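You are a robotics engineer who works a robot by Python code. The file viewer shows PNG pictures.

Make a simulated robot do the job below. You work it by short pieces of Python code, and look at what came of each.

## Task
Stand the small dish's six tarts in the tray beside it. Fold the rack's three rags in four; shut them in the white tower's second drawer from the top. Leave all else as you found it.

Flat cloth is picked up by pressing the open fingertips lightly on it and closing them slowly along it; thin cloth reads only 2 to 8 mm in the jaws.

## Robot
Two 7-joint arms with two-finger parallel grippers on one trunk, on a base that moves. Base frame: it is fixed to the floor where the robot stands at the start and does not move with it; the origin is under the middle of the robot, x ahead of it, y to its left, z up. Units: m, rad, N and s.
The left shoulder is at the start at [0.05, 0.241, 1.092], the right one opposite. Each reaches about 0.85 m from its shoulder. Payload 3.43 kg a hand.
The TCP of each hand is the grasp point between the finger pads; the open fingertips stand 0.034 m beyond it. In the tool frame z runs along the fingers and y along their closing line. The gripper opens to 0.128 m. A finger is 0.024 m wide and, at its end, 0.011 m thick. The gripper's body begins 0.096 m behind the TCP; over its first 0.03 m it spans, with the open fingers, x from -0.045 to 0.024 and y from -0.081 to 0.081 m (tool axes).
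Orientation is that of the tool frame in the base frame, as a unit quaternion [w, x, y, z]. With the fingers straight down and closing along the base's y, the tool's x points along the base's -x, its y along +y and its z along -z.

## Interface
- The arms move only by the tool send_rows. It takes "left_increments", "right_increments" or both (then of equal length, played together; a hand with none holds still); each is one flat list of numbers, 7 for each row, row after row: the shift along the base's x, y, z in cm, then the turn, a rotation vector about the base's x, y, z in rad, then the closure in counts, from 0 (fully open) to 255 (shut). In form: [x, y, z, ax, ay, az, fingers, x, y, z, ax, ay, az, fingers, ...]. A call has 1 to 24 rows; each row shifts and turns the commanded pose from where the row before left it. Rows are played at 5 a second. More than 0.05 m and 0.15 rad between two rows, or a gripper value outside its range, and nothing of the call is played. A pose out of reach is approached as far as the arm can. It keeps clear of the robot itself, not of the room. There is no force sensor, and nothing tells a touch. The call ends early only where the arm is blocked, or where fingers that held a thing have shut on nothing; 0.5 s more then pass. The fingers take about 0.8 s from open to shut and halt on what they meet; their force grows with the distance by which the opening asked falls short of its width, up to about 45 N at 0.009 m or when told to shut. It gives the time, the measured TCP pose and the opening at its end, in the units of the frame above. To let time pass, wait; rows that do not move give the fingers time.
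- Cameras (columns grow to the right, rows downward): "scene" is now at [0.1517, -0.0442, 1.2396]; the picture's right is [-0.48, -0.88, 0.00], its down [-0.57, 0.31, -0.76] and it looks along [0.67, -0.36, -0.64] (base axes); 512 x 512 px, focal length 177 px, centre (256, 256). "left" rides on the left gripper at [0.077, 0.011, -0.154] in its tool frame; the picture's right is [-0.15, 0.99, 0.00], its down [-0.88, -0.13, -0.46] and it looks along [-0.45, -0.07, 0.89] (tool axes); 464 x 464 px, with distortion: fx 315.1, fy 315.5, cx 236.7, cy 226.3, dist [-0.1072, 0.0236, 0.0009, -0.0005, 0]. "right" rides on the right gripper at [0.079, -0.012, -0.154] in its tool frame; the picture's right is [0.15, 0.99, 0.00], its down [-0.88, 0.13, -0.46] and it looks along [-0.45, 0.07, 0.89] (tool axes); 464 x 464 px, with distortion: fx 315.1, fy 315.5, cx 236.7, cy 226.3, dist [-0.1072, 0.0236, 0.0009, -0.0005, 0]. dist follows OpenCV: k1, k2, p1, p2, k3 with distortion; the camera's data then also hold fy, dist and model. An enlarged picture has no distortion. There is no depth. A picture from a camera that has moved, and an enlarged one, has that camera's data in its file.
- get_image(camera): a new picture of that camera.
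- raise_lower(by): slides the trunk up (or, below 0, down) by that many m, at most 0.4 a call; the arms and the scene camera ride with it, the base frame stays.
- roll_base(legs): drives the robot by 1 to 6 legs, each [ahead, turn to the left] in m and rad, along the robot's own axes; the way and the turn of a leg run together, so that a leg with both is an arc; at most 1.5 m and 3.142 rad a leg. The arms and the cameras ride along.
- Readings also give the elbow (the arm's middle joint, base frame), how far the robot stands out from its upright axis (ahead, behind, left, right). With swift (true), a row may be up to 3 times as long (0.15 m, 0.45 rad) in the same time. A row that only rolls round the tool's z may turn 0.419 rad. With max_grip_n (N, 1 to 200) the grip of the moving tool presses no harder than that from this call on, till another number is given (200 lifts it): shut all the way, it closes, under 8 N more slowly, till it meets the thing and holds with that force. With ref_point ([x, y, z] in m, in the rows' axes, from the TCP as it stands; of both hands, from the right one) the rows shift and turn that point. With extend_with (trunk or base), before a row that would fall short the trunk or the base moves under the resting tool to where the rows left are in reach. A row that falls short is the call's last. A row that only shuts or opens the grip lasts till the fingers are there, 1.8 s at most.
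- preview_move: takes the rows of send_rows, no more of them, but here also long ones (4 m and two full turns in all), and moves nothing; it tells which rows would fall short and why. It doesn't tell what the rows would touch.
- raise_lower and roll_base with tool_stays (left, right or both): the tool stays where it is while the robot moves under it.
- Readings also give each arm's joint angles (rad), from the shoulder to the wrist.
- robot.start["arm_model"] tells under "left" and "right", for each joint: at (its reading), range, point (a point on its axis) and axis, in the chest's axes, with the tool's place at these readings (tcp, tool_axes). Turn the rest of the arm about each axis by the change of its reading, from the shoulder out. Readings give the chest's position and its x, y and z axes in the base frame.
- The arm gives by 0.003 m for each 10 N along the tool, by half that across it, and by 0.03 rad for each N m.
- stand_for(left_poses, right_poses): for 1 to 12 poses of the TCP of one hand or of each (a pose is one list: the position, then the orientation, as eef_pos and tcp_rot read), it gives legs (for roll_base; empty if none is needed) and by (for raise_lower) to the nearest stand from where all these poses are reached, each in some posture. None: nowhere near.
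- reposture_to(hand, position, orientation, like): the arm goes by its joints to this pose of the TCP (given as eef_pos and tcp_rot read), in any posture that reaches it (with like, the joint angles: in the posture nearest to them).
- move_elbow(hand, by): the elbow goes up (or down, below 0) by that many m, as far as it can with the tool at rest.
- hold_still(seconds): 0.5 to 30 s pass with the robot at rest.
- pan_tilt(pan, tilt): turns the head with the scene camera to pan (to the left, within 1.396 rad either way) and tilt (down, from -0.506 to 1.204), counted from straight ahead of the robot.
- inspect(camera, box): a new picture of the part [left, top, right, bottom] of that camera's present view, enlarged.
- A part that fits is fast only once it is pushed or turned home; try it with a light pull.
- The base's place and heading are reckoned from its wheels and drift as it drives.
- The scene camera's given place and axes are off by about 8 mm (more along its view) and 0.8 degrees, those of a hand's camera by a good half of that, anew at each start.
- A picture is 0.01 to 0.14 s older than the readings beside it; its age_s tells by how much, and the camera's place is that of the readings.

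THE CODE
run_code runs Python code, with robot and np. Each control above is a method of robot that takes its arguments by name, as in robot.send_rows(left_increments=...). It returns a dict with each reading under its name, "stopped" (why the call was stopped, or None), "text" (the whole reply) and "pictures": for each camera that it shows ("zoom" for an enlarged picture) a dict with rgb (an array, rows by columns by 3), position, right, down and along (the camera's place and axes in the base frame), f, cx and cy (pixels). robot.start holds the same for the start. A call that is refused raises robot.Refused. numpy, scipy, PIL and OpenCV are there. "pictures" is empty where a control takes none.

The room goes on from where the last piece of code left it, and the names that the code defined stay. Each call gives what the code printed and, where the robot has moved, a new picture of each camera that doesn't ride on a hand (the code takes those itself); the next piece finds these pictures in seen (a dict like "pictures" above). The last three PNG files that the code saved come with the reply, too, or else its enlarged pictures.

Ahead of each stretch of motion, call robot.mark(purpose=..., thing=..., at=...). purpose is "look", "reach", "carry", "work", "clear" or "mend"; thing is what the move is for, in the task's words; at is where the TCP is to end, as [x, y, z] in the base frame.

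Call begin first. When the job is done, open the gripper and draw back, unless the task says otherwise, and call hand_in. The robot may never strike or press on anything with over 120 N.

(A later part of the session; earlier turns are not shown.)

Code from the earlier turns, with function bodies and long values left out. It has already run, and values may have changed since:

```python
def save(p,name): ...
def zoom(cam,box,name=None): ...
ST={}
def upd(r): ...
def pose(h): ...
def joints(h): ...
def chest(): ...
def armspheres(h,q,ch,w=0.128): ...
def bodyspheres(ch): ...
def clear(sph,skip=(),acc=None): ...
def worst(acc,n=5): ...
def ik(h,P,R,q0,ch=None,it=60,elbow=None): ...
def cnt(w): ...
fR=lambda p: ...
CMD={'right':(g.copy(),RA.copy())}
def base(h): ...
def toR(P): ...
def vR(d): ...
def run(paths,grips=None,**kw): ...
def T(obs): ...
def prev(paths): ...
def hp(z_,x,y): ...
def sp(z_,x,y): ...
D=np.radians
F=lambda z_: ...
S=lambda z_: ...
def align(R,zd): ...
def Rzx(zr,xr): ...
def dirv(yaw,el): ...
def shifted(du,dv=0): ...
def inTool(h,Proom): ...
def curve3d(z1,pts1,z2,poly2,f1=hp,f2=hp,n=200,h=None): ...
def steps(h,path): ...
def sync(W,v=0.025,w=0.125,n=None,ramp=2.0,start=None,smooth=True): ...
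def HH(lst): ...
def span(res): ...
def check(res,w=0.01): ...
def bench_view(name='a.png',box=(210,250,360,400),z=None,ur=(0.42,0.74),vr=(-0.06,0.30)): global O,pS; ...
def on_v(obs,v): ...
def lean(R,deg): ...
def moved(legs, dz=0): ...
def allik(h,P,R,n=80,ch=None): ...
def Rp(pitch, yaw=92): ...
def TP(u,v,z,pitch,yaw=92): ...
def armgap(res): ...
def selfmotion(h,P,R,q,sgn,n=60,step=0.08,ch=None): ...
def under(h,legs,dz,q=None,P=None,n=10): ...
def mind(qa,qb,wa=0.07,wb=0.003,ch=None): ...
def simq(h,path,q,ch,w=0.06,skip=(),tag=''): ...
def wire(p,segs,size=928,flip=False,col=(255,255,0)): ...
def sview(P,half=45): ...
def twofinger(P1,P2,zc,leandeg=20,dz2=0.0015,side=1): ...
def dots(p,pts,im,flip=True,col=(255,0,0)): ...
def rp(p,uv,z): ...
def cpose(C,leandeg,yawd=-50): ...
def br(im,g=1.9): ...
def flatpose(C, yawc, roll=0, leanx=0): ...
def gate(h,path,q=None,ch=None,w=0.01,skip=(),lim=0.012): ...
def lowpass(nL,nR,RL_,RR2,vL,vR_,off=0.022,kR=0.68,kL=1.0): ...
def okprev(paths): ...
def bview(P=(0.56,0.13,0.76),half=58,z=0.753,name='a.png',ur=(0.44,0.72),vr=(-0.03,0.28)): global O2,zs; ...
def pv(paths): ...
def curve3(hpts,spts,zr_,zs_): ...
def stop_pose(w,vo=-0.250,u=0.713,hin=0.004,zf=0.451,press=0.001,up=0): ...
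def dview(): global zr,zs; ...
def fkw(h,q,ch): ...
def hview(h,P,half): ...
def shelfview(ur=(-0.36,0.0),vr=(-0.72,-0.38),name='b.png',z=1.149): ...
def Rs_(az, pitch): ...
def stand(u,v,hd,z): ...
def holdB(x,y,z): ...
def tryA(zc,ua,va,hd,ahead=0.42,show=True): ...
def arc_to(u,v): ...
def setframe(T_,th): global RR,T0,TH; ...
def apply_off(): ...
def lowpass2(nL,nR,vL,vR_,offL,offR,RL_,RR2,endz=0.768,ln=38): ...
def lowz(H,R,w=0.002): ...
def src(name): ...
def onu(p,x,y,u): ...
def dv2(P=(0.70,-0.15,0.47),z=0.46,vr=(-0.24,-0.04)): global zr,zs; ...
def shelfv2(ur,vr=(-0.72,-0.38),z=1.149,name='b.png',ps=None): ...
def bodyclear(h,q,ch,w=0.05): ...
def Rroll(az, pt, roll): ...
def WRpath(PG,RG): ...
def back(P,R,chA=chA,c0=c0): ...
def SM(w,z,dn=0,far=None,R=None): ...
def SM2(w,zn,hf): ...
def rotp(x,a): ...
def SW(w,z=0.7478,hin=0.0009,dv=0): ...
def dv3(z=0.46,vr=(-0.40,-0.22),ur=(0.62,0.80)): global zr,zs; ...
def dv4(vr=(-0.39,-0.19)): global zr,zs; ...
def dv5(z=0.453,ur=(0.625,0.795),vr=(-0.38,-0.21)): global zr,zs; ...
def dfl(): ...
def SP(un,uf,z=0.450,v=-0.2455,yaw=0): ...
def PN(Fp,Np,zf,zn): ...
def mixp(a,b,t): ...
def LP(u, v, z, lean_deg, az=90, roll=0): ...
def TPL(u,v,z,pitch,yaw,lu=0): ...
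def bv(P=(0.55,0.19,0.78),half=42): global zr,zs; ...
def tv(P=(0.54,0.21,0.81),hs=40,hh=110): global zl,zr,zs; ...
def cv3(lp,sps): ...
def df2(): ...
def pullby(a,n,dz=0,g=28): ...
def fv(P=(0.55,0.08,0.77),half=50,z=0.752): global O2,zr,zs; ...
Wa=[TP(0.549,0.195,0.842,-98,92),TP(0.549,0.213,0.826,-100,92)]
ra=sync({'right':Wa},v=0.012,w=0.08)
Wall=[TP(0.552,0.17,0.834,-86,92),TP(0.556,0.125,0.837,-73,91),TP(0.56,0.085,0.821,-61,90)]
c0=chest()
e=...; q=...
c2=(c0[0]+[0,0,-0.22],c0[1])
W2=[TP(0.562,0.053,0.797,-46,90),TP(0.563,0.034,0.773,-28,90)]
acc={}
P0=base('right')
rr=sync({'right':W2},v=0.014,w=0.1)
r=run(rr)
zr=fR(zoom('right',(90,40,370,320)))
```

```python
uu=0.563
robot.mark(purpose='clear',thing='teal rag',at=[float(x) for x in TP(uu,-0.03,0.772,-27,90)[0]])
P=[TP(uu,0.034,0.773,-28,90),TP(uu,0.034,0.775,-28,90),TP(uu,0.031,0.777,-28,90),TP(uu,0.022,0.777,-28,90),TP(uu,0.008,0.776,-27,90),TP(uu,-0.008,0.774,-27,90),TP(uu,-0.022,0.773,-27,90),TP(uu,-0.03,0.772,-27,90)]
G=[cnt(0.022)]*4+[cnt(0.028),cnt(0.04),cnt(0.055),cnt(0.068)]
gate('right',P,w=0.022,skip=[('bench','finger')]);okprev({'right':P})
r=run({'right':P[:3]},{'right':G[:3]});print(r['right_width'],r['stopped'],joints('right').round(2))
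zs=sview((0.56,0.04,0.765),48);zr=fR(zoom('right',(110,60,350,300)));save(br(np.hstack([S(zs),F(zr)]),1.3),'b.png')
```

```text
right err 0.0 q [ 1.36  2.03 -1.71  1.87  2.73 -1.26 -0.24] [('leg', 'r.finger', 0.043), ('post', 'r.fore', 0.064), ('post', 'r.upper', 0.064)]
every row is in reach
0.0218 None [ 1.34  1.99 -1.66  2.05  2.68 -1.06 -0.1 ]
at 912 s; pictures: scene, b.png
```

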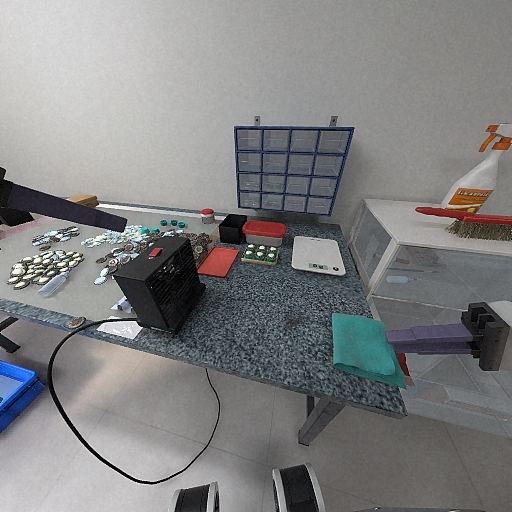

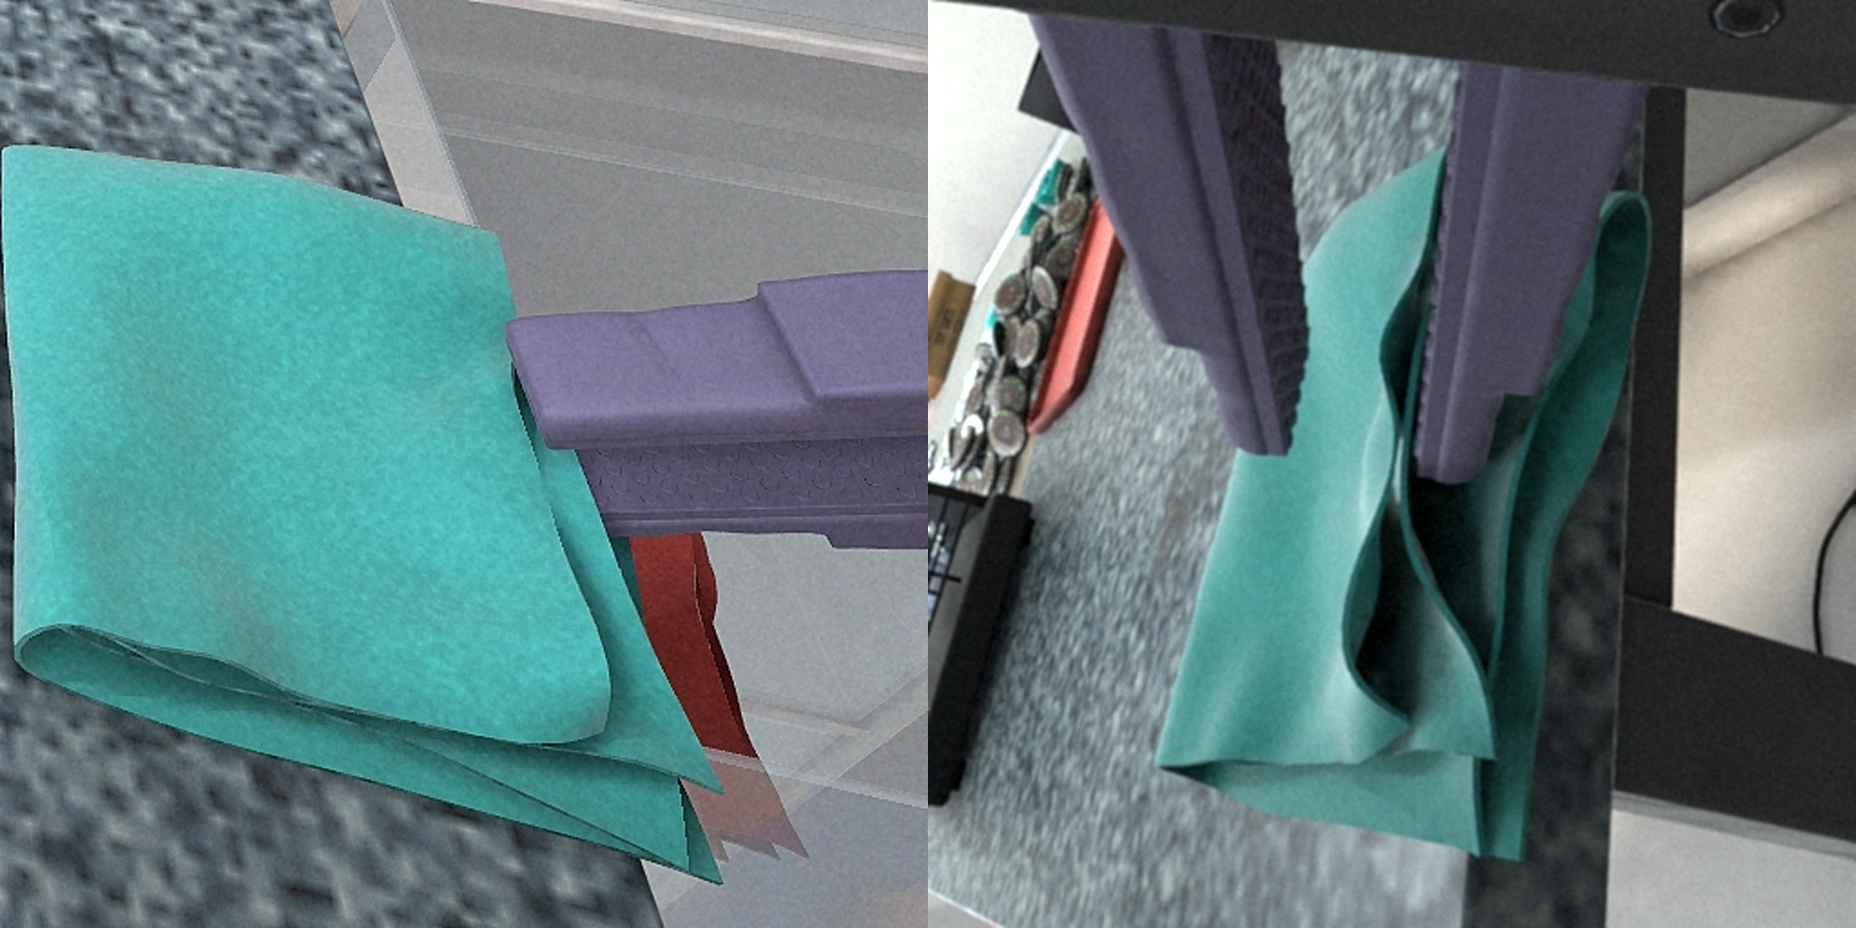

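```python
r=run({'right':P[3:]},{'right':G[3:]});print(r['right_width'],r['stopped'],joints('right').round(2))
fv(P=(0.56,0.06,0.76),half=62);zr=fR(zoom('right',(90,40,370,320)));save(br(np.hstack([S(zs),F(zr)]),1.3),'b.png')
```

```text
0.0677 None [ 1.35  2.02 -1.71  1.87  2.74 -1.25 -0.25]
at 913 s; pictures: scene, a.png, b.png
```

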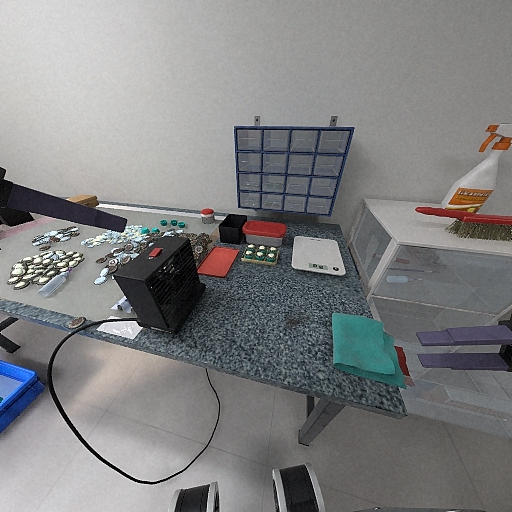

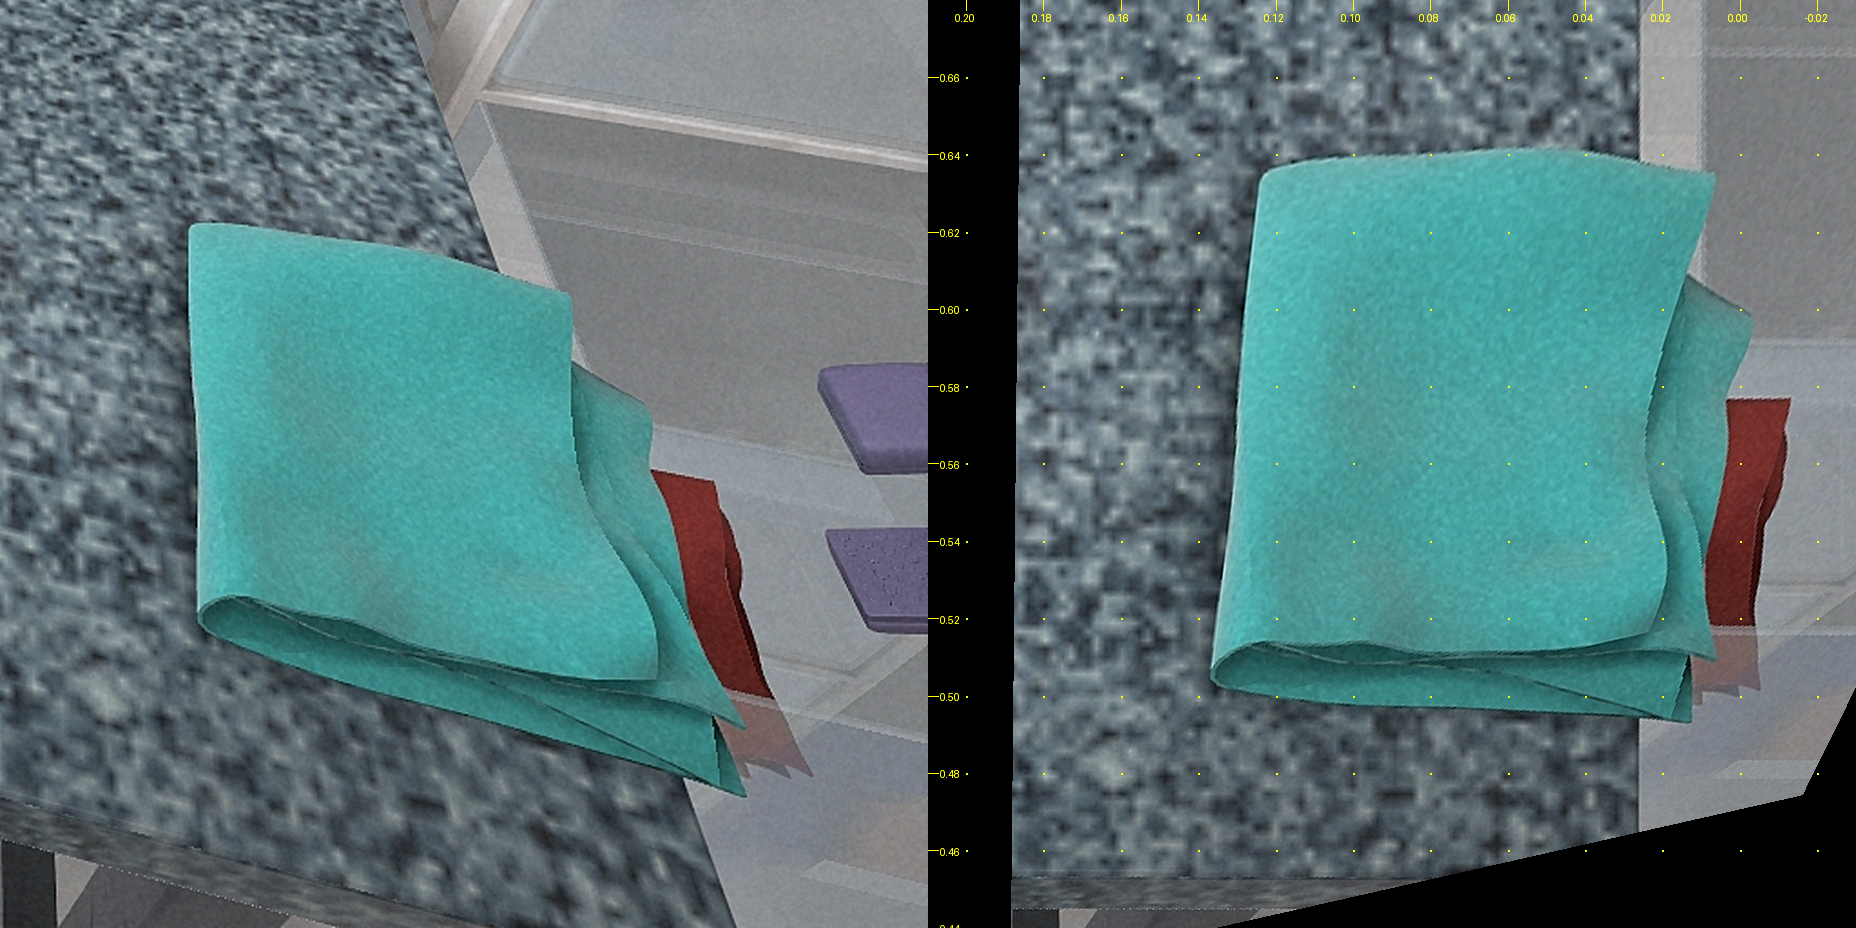

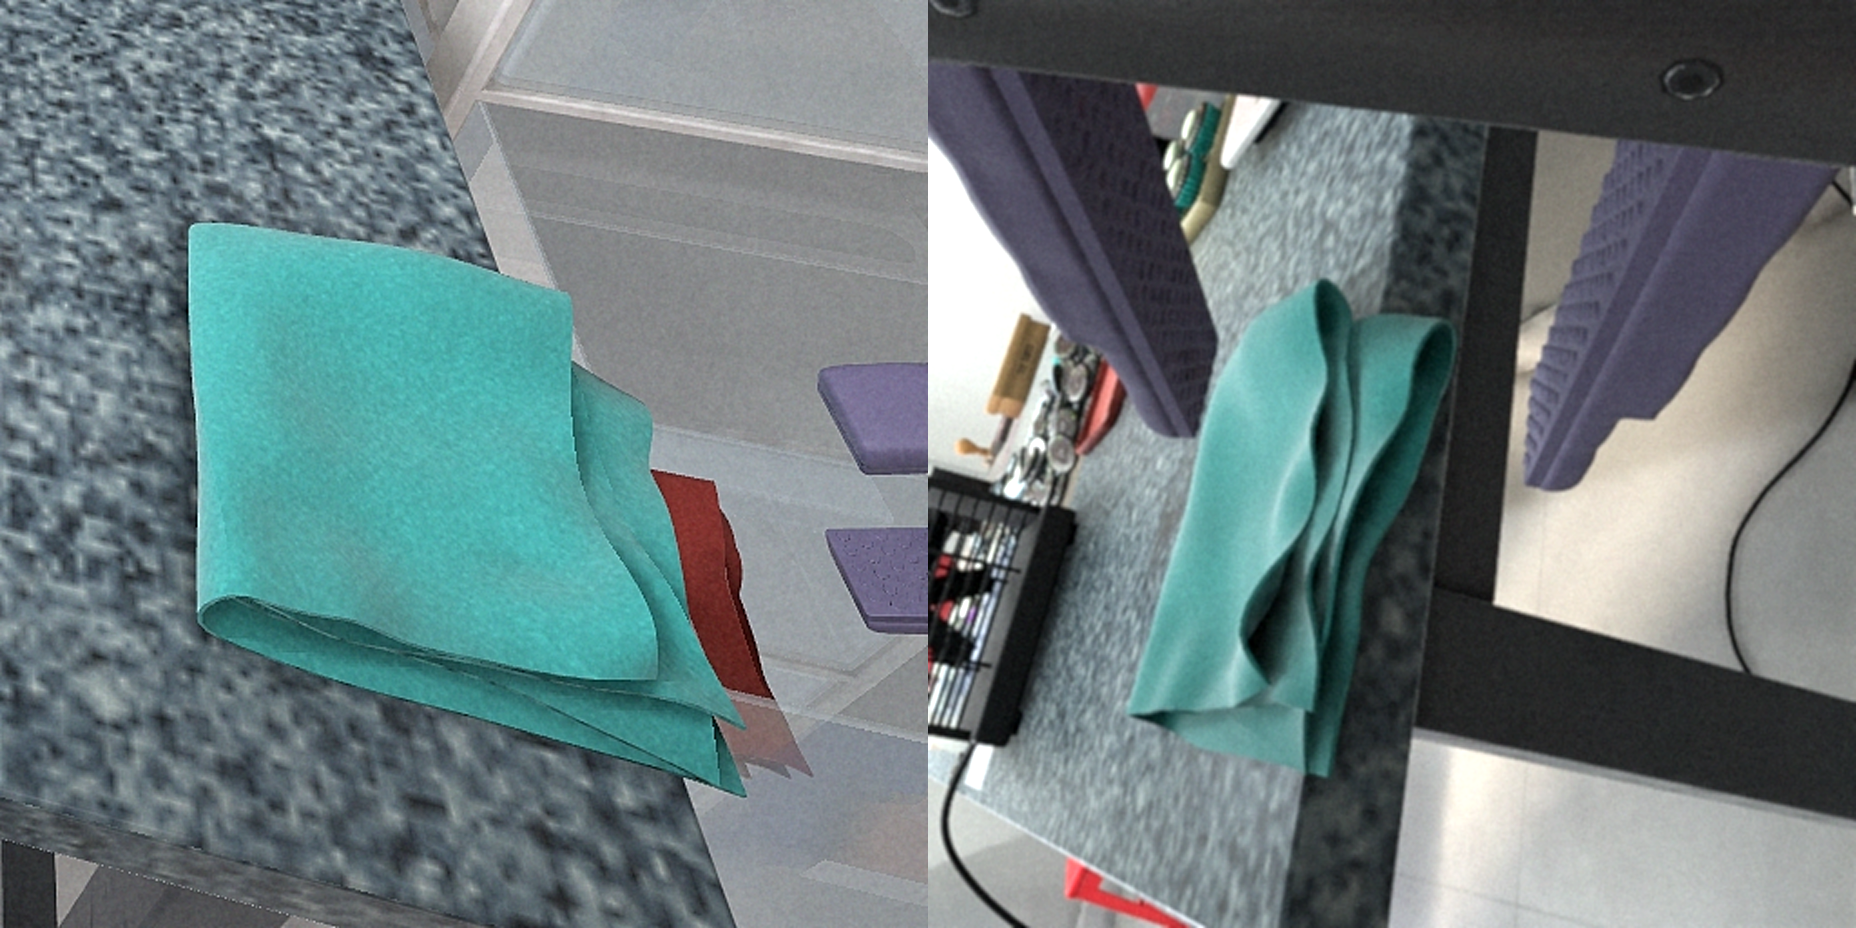

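```python
for nm,a,b in [('bottom corner',(745,796),(1327,776)),('2nd corner',(718,783),(1306,773)),('3rd corner',(745,728),(1311,711)),('top corner',(657,680),(1265,688)),('top tube',(570,294),(1322,281)),('low tube',(650,410),(1447,321))]:
    print(nm,T([sp(zs,*a),hp(zr,b[0]-928,b[1])]))
print('top hem');curve3([(1325,370),(1310,430),(1315,490),(1285,555),(1243,635)],[(572,330),(572,420),(580,480),(600,530),(635,580),(657,630),(657,680)],zr,zs)
print('3rd hem');curve3([(1350,400),(1340,480),(1312,560),(1308,620)],[(580,380),(595,450),(615,510),(650,560),(690,620),(720,680),(745,728)],zr,zs)
print('2nd hem');curve3([(1410,390),(1380,470),(1345,530)],[(652,430),(650,470),(672,510),(684,560),(690,620),(712,710)],zr,zs)
```

```text
bottom corner (array([0.494, 0.01 , 0.748]), array([0.0008, 0.0008]))
2nd corner (array([0.495, 0.017, 0.75 ]), array([0.0011, 0.0011]))
3rd corner (array([0.507, 0.009, 0.755]), array([0.0009, 0.0009]))
top corner (array([0.511, 0.029, 0.76 ]), array([0.0009, 0.0009]))
top tube (array([0.618, 0.019, 0.77 ]), array([0.0016, 0.0016]))
low tube (array([ 0.603, -0.01 ,  0.743]), array([0.0003, 0.0003]))
top hem
(1325, 370) [572. 387.] (array([0.593, 0.023, 0.761]), array([0.0001, 0.0001]))
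(1310, 430) [574. 436.] (array([0.577, 0.027, 0.761]), array([0., 0.]))
(1315, 490) [587. 498.] (array([0.561, 0.027, 0.756]), array([0., 0.]))
(1285, 555) [618. 556.] (array([0.542, 0.027, 0.761]), array([0., 0.]))
(1243, 635) [656. 629.] (array([0.521, 0.029, 0.767]), array([0.0001, 0.0001]))
3rd hem
(1350, 400) [590. 429.] (array([0.585, 0.018, 0.755]), array([0.0001, 0.0001]))
(1340, 480) [613. 504.] (array([0.563, 0.019, 0.753]), array([0.0001, 0.0001]))
(1312, 560) [663. 579.] (array([0.54 , 0.016, 0.758]), array([0., 0.]))
(1308, 620) [701. 642.] (array([0.526, 0.013, 0.758]), array([0., 0.]))
2nd hem
(1410, 390) [651. 457.] (array([ 0.584, -0.002,  0.747]), array([0., 0.]))
(1380, 470) [675. 523.] (array([0.563, 0.002, 0.75 ]), array([0., 0.]))
(1345, 530) [685. 567.] (array([0.547, 0.007, 0.755]), array([0., 0.]))
at 913 s; pictures: none, as the robot has not moved
```

```python
ug=0.558
def LW(v,z,w,p=-27):   # pose from the lower pad's tip
    return TP(ug,v+w/2*np.sin(D(-p)),z+w/2*np.cos(D(-p)),p,90)
seq=[(-0.036,0.736,0.068),(-0.022,0.729,0.066),(-0.006,0.726,0.062),(0.008,0.728,0.056),(0.015,0.738,0.047),(0.018,0.750,0.037),(0.021,0.760,0.030),(0.027,0.7625,0.026),(0.035,0.7625,0.026),(0.042,0.7625,0.026),(0.044,0.7625,0.026)]
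P=[LW(*s_q) for s_q in seq];ws=[s_q[2] for s_q in seq];ws=ws[1:]+ws[-1:]
gate('right',P,w=0.04,skip=[('leg','finger'),('bench','finger')]);okprev({'right':P})
robot.mark(purpose='reach',thing='folded teal rag',at=[float(x) for x in P[-1][0]])
r=run({'right':P[:7]},{'right':[cnt(w) for w in ws[:6]]+[cnt(0.030)]},max_grip_n=18);print(r['right_width'],r['stopped'])
za=fR(zoom('right',(110,60,350,300)));zb=sview((0.56,0.04,0.765),48)
save(br(np.hstack([S(zb),F(za)]),1.3),'a.png')
```

```text
right err 0.0 q [ 1.34  1.98 -1.69  2.09  2.7  -1.   -0.11] [('post', 'r.fore', 0.064), ('post', 'r.upper', 0.064), ('dfront', 'r.finger', 0.082)]
every row is in reach
0.0355 None
at 915 s; pictures: scene, a.png
```

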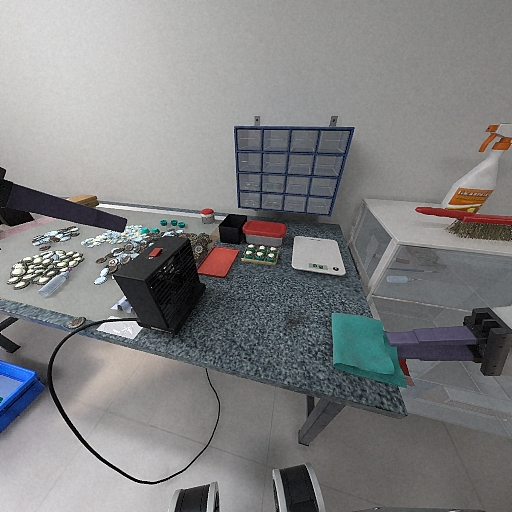

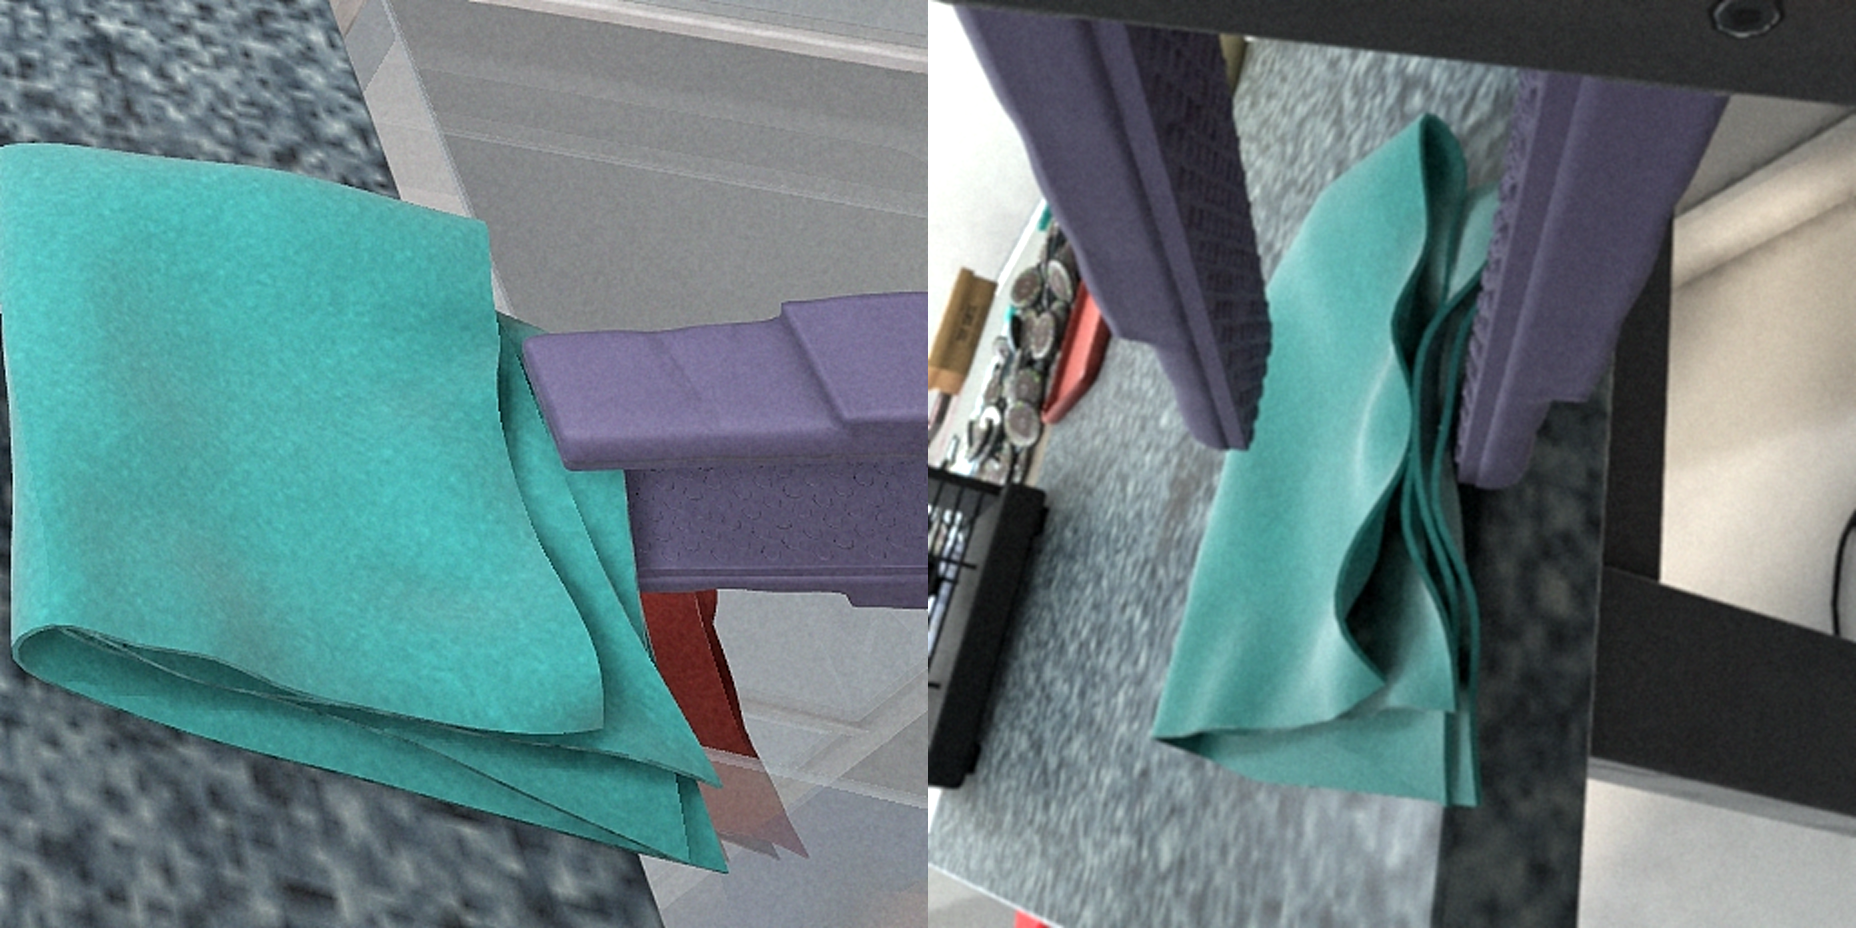

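```python
Ps=[LW(0.021,0.7615,0.028),LW(0.022,0.7635,0.026),LW(0.024,0.7635,0.026),LW(0.030,0.763,0.026),LW(0.037,0.763,0.026),LW(0.043,0.763,0.026),LW(0.045,0.763,0.026)]
r=run({'right':Ps},{'right':cnt(0.026)});dfl()
za=fR(zoom('right',(110,60,350,300)));zb=sview((0.56,0.04,0.765),48)
save(br(np.hstack([S(zb),F(za)]),1.3),'a.png')
```

```text
right off by mm [ 0.3  1.2 -0.8]
0.0275 [ 0.25  1.21 -0.82] [-0.0064  0.4579  0.889 ] [0.    0.454 0.891]
at 917 s; pictures: scene, a.png
```

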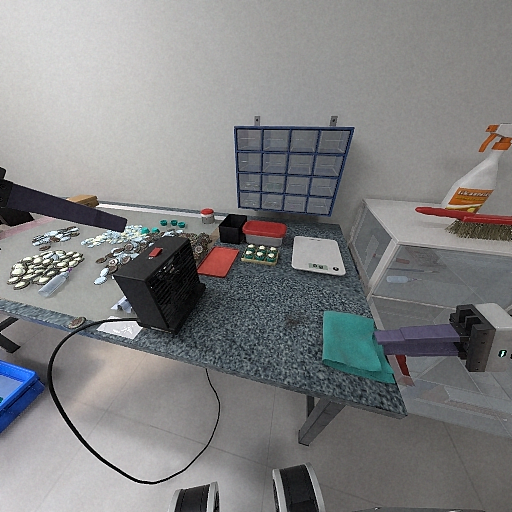

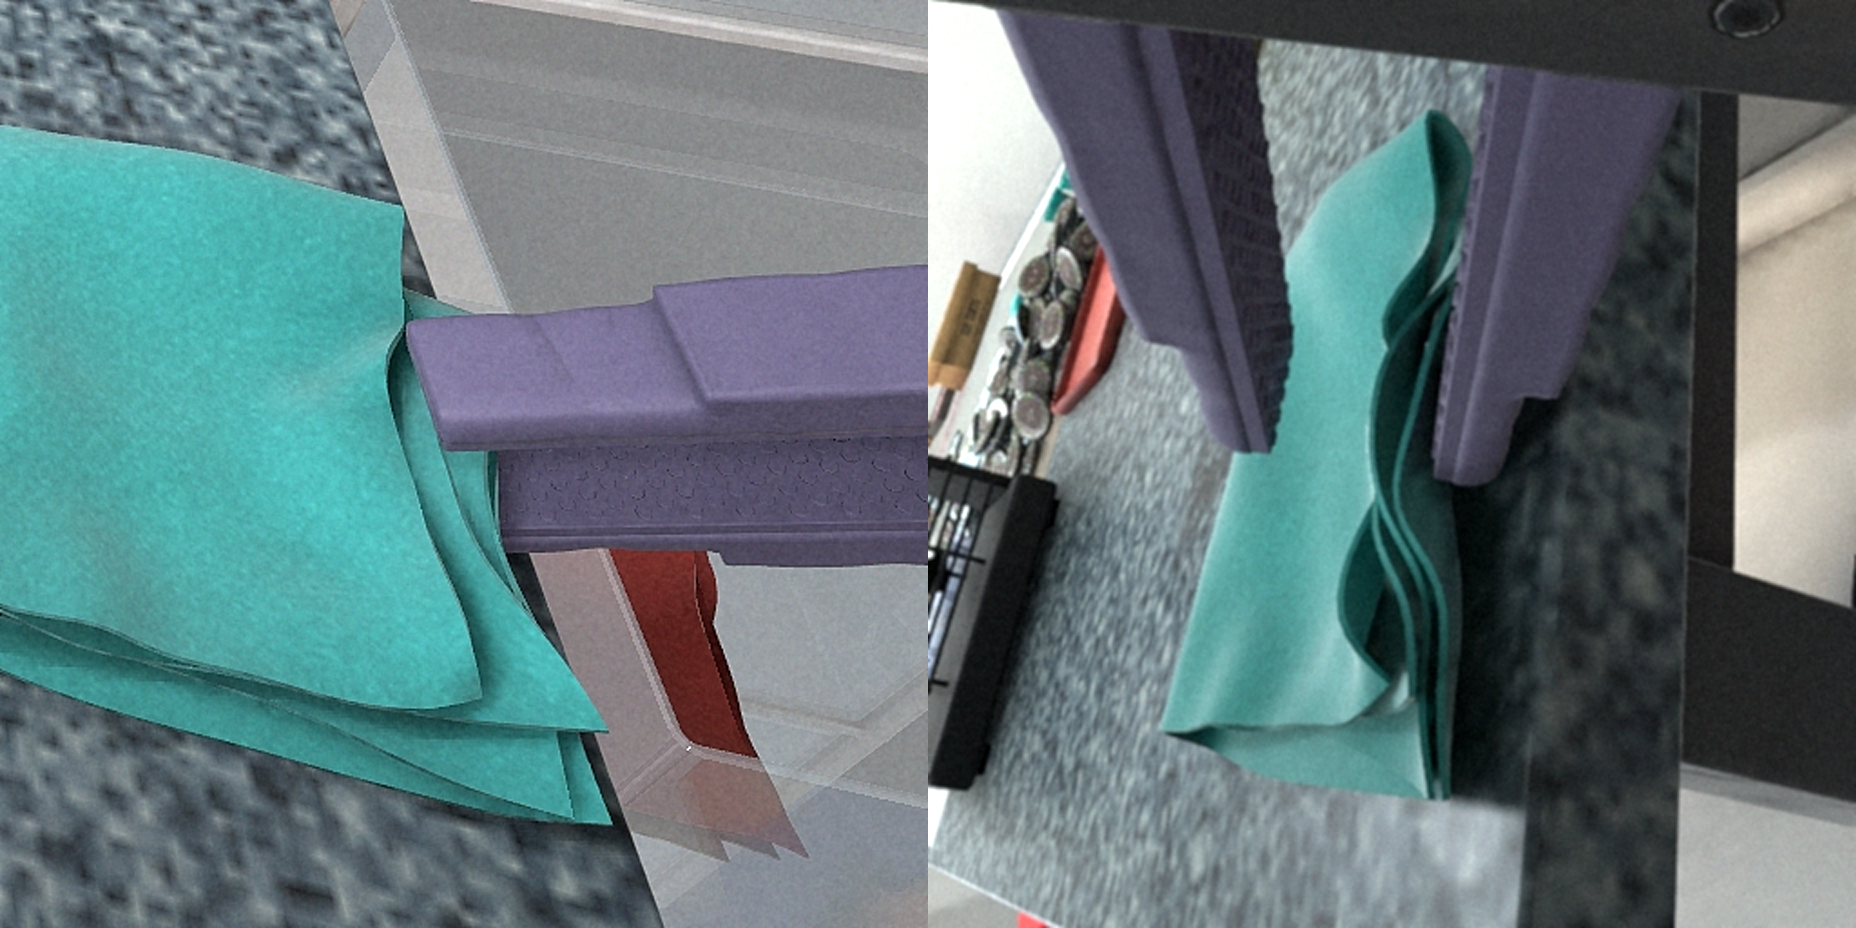

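```python
zs=sview((0.558,0.045,0.768),22);zr=fR(zoom('right',(170,110,290,230)))
save(br(np.hstack([S(zs),F(zr)]),1.5),'a.png')
ch=chest()
for p in (-50,-60,-70,-80):
    q,e,_=ik('right',*TP(ug,0.062,0.76,p,90),joints('right'),ch,it=200);print(p,q.round(2),round(e,4))
prev({'right':[TP(ug,0.06,0.765,-50,90),TP(ug,0.062,0.76,-70,90),TP(ug,0.062,0.76,-82,90)]})
```

```text
-50 [ 1.15  1.9  -1.27  2.28  2.21 -0.98  0.53] 0.0
-60 [ 1.11  1.8  -1.09  2.33  2.02 -1.12  0.81] 0.0
-70 [ 1.08  1.64 -0.94  2.35  1.86 -1.34  1.07] 0.0
-80 [ 1.11  1.43 -0.87  2.35  1.75 -1.62  1.28] 0.0
every row is in reach
at 917 s; pictures: scene, a.png
```

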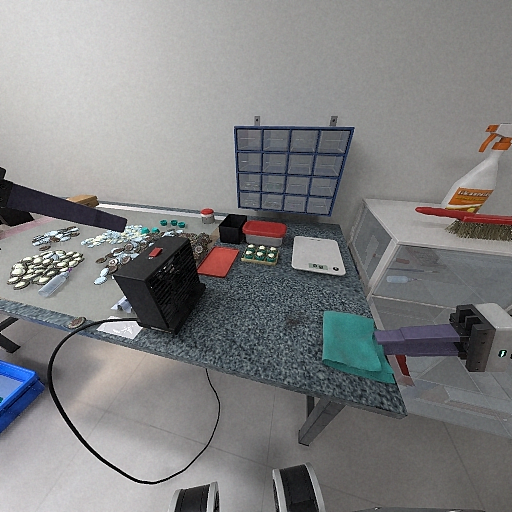

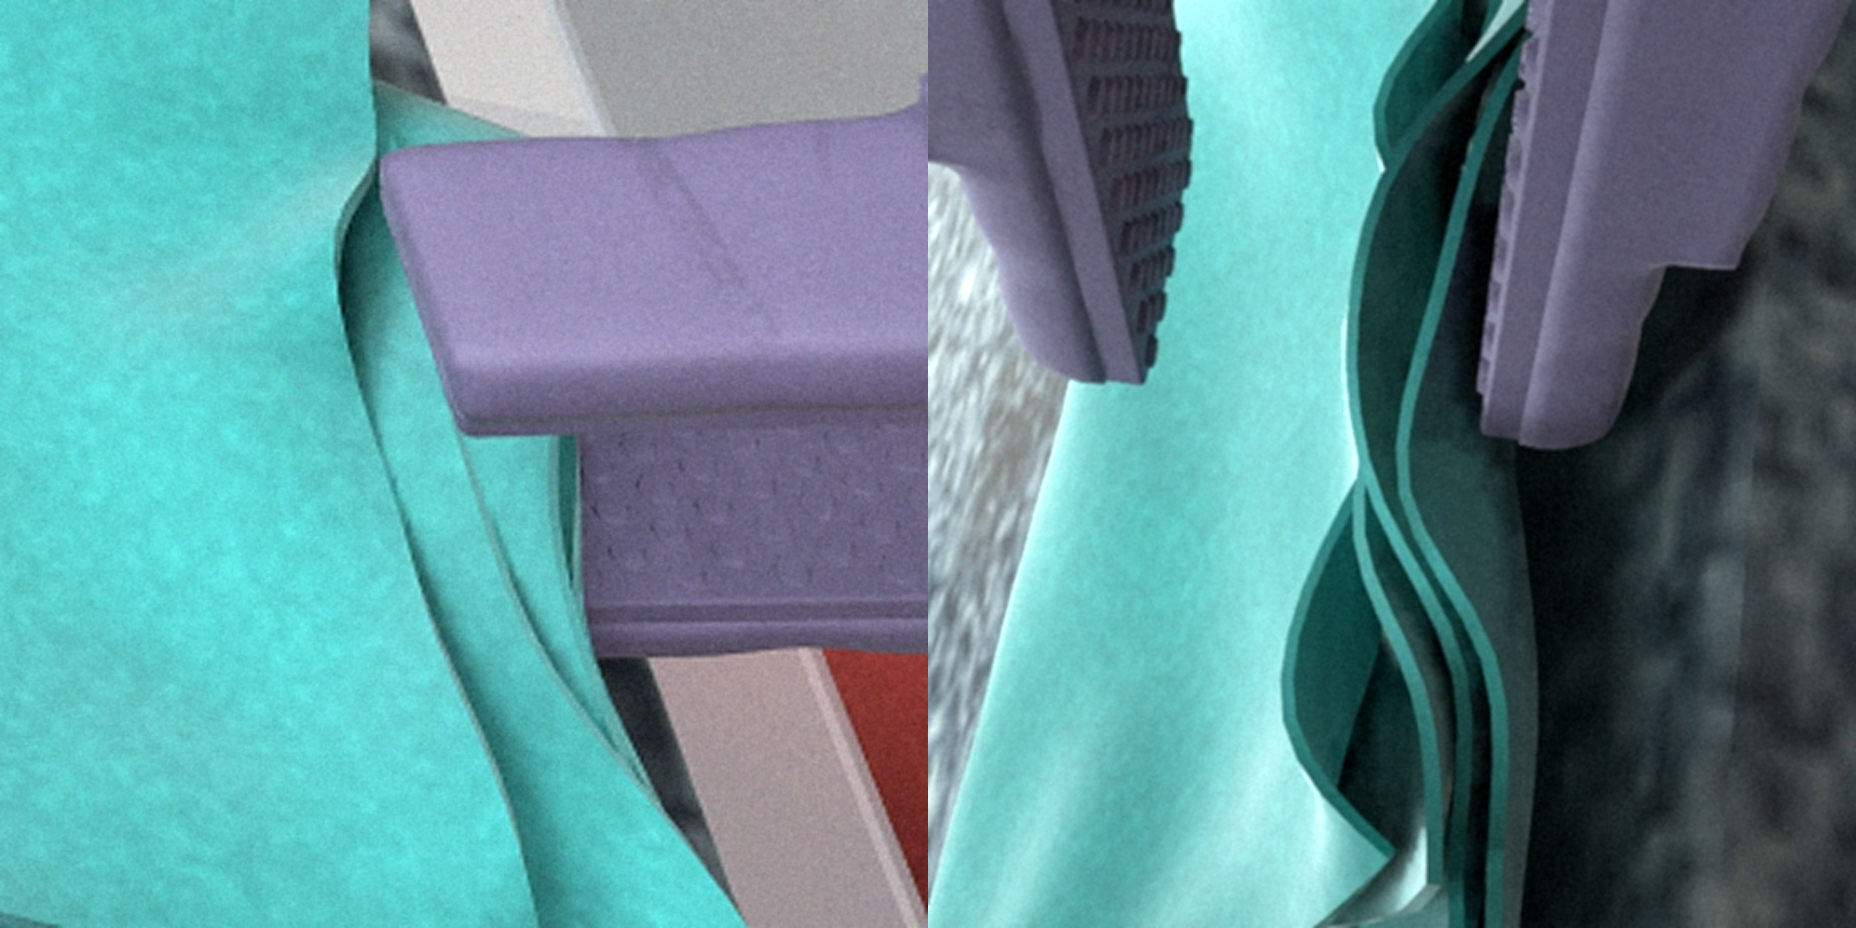

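```python
print('top');curve3([(1378,120),(1345,350),(1360,470),(1320,560),(1287,690)],[(375,100),(372,180),(340,250),(345,330),(385,470),(425,600),(470,710),(510,810),(535,920)],zr,zs)
print('3rd');curve3([(1358,510),(1380,590),(1420,690)],[(440,380),(460,440),(490,530),(530,630),(570,695),(620,750),(680,835)],zr,zs)
print('2nd');curve3([(1355,300),(1362,440),(1400,540),(1450,630)],[(560,300),(558,440),(560,520),(575,610),(600,680),(640,760)],zr,zs)
print('1st');curve3([(1440,280),(1410,390),(1405,490),(1450,585)],[(580,300),(578,440),(580,540),(592,650),(615,710),(650,780)],zr,zs)
p_,R_=pose('right');w_=ST['right_width']
for sg in(-1,1): print(toR(p_+0.034*R_[:,2]+sg*w_/2*R_[:,1]))
```

```text
top
(1378, 120) [341. 264.] (array([0.576, 0.054, 0.77 ]), array([0.0001, 0.0001]))
(1345, 350) [386. 473.] (array([0.554, 0.055, 0.769]), array([0., 0.]))
(1360, 470) [424. 598.] (array([0.544, 0.054, 0.767]), array([0., 0.]))
(1320, 560) [457. 678.] (array([0.535, 0.054, 0.769]), array([0.0001, 0.0001]))
(1287, 690) [505. 797.] (array([0.524, 0.054, 0.77 ]), array([0., 0.]))
3rd
(1358, 510) [551. 664.] (array([0.538, 0.046, 0.77 ]), array([0., 0.]))
(1380, 590) [626. 758.] (array([0.53 , 0.042, 0.769]), array([0., 0.]))
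(1420, 690) [680. 835.] (array([0.524, 0.038, 0.767]), array([0.0014, 0.0014]))
2nd
(1355, 300) [559. 479.] (array([0.554, 0.042, 0.775]), array([0., 0.]))
(1362, 440) [574. 607.] (array([0.543, 0.043, 0.772]), array([0., 0.]))
(1400, 540) [620. 720.] (array([0.535, 0.041, 0.768]), array([0., 0.]))
(1450, 630) [640. 760.] (array([0.53 , 0.039, 0.765]), array([0.0024, 0.0024]))
1st
(1440, 280) [579. 493.] (array([0.556, 0.038, 0.77 ]), array([0., 0.]))
(1410, 390) [585. 583.] (array([0.547, 0.04 , 0.77 ]), array([0., 0.]))
(1405, 490) [600. 672.] (array([0.539, 0.041, 0.768]), array([0., 0.]))
(1450, 585) [650. 780.] (array([0.531, 0.038, 0.765]), array([0., 0.]))
[0.5582 0.0458 0.7614]
[0.558  0.0583 0.7859]
at 917 s; pictures: none, as the robot has not moved
```

```python
seq=[(0.0458,0.762,0.028,-31),(0.0465,0.761,0.031,-38),(0.0475,0.760,0.034,-46),(0.0485,0.759,0.037,-54),(0.0495,0.758,0.039,-62),(0.0505,0.757,0.04,-70),(0.051,0.756,0.04,-77),(0.0515,0.755,0.04,-83),(0.0515,0.7545,0.04,-87)]
P=[LW(*s_q) for s_q in seq];ws=[s_q[2] for s_q in seq];ws=ws[1:]+ws[-1:]
gate('right',P,w=0.04,skip=[('leg','finger'),('bench','finger')]);okprev({'right':P})
r=run({'right':P},{'right':[cnt(w) for w in ws]});dfl();print(joints('right').round(2))
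zs=sview((0.558,0.07,0.765),48);zr=fR(zoom('right',(110,60,350,300)))
save(br(np.hstack([S(zs),F(zr)]),1.3),'a.png')
```

```text
right err 0.0 q [ 1.2   1.24 -0.95  2.34  1.68 -1.79  1.43] [('post', 'r.fore', 0.064), ('post', 'r.upper', 0.064), ('shelf', 'r.fore', 0.096)]
every row is in reach
right off by mm [ 0.7  1.4 -0.5]
0.0396 [ 0.71  1.45 -0.5 ] [-0.0008  0.999   0.0444] [0.     0.9986 0.0523]
[ 1.22  1.23 -0.97  2.33  1.68 -1.79  1.43]
at 920 s; pictures: scene, a.png
```

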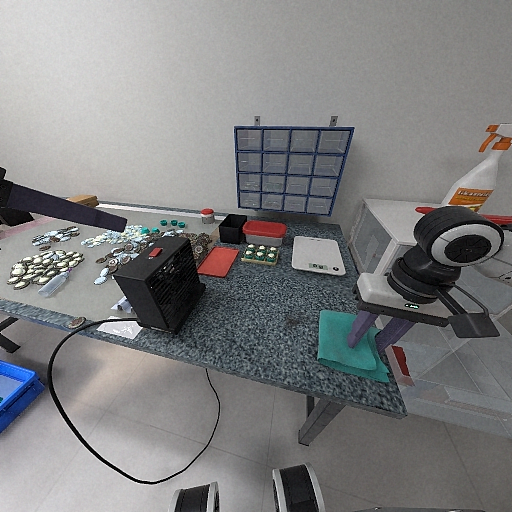

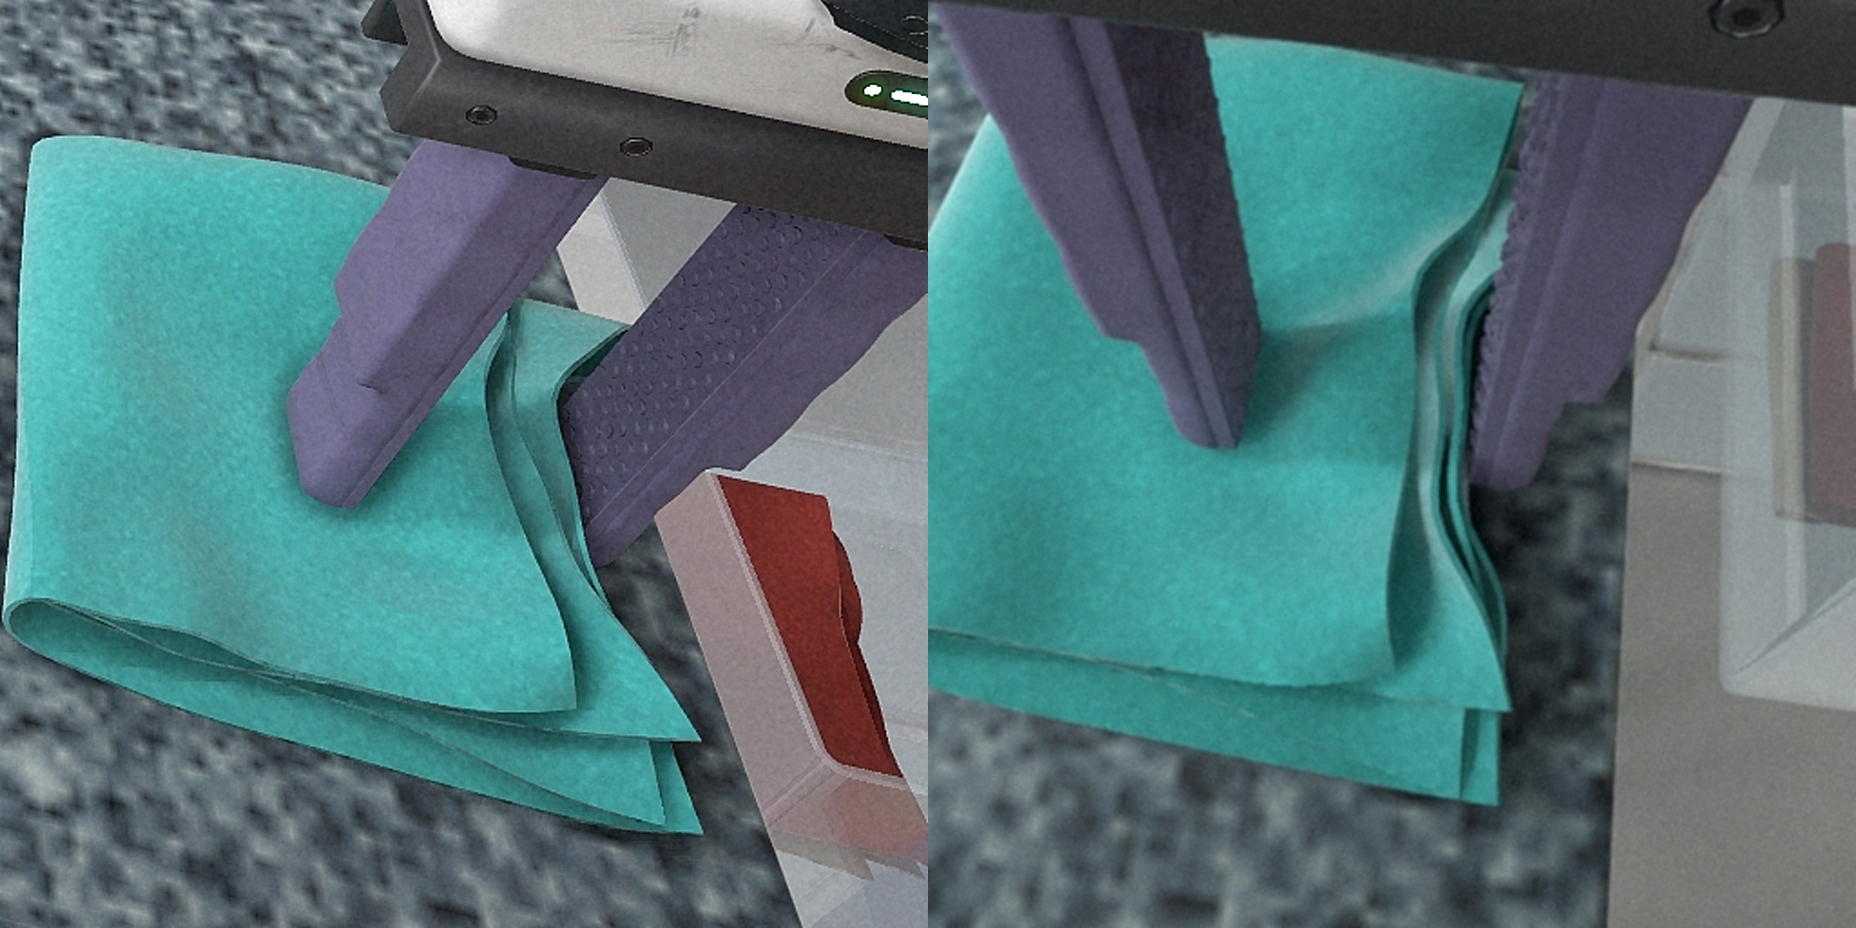

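```python
seq=[(0.0515,0.7538,0.04,-87.5),(0.0515,0.7538,0.034,-87.5),(0.0515,0.754,0.028,-87),(0.0515,0.7542,0.022,-86),(0.0515,0.7545,0.016,-85)]
P=[LW(*s_q) for s_q in seq];ws=[s_q[2] for s_q in seq];ws=ws[1:]+ws[-1:]
r=run({'right':P},{'right':[cnt(w) for w in ws]},max_grip_n=18);dfl()
zs=sview((0.558,0.07,0.765),48);zr=fR(zoom('right',(110,60,350,300)))
save(br(np.hstack([S(zs),F(zr)]),1.3),'a.png')
```

```text
right off by mm [ 0.6  1.3 -0.5]
0.0156 [ 0.58  1.32 -0.47] [-0.0005  0.996   0.0894] [0.     0.9962 0.0872]
at 921 s; pictures: scene, a.png
```

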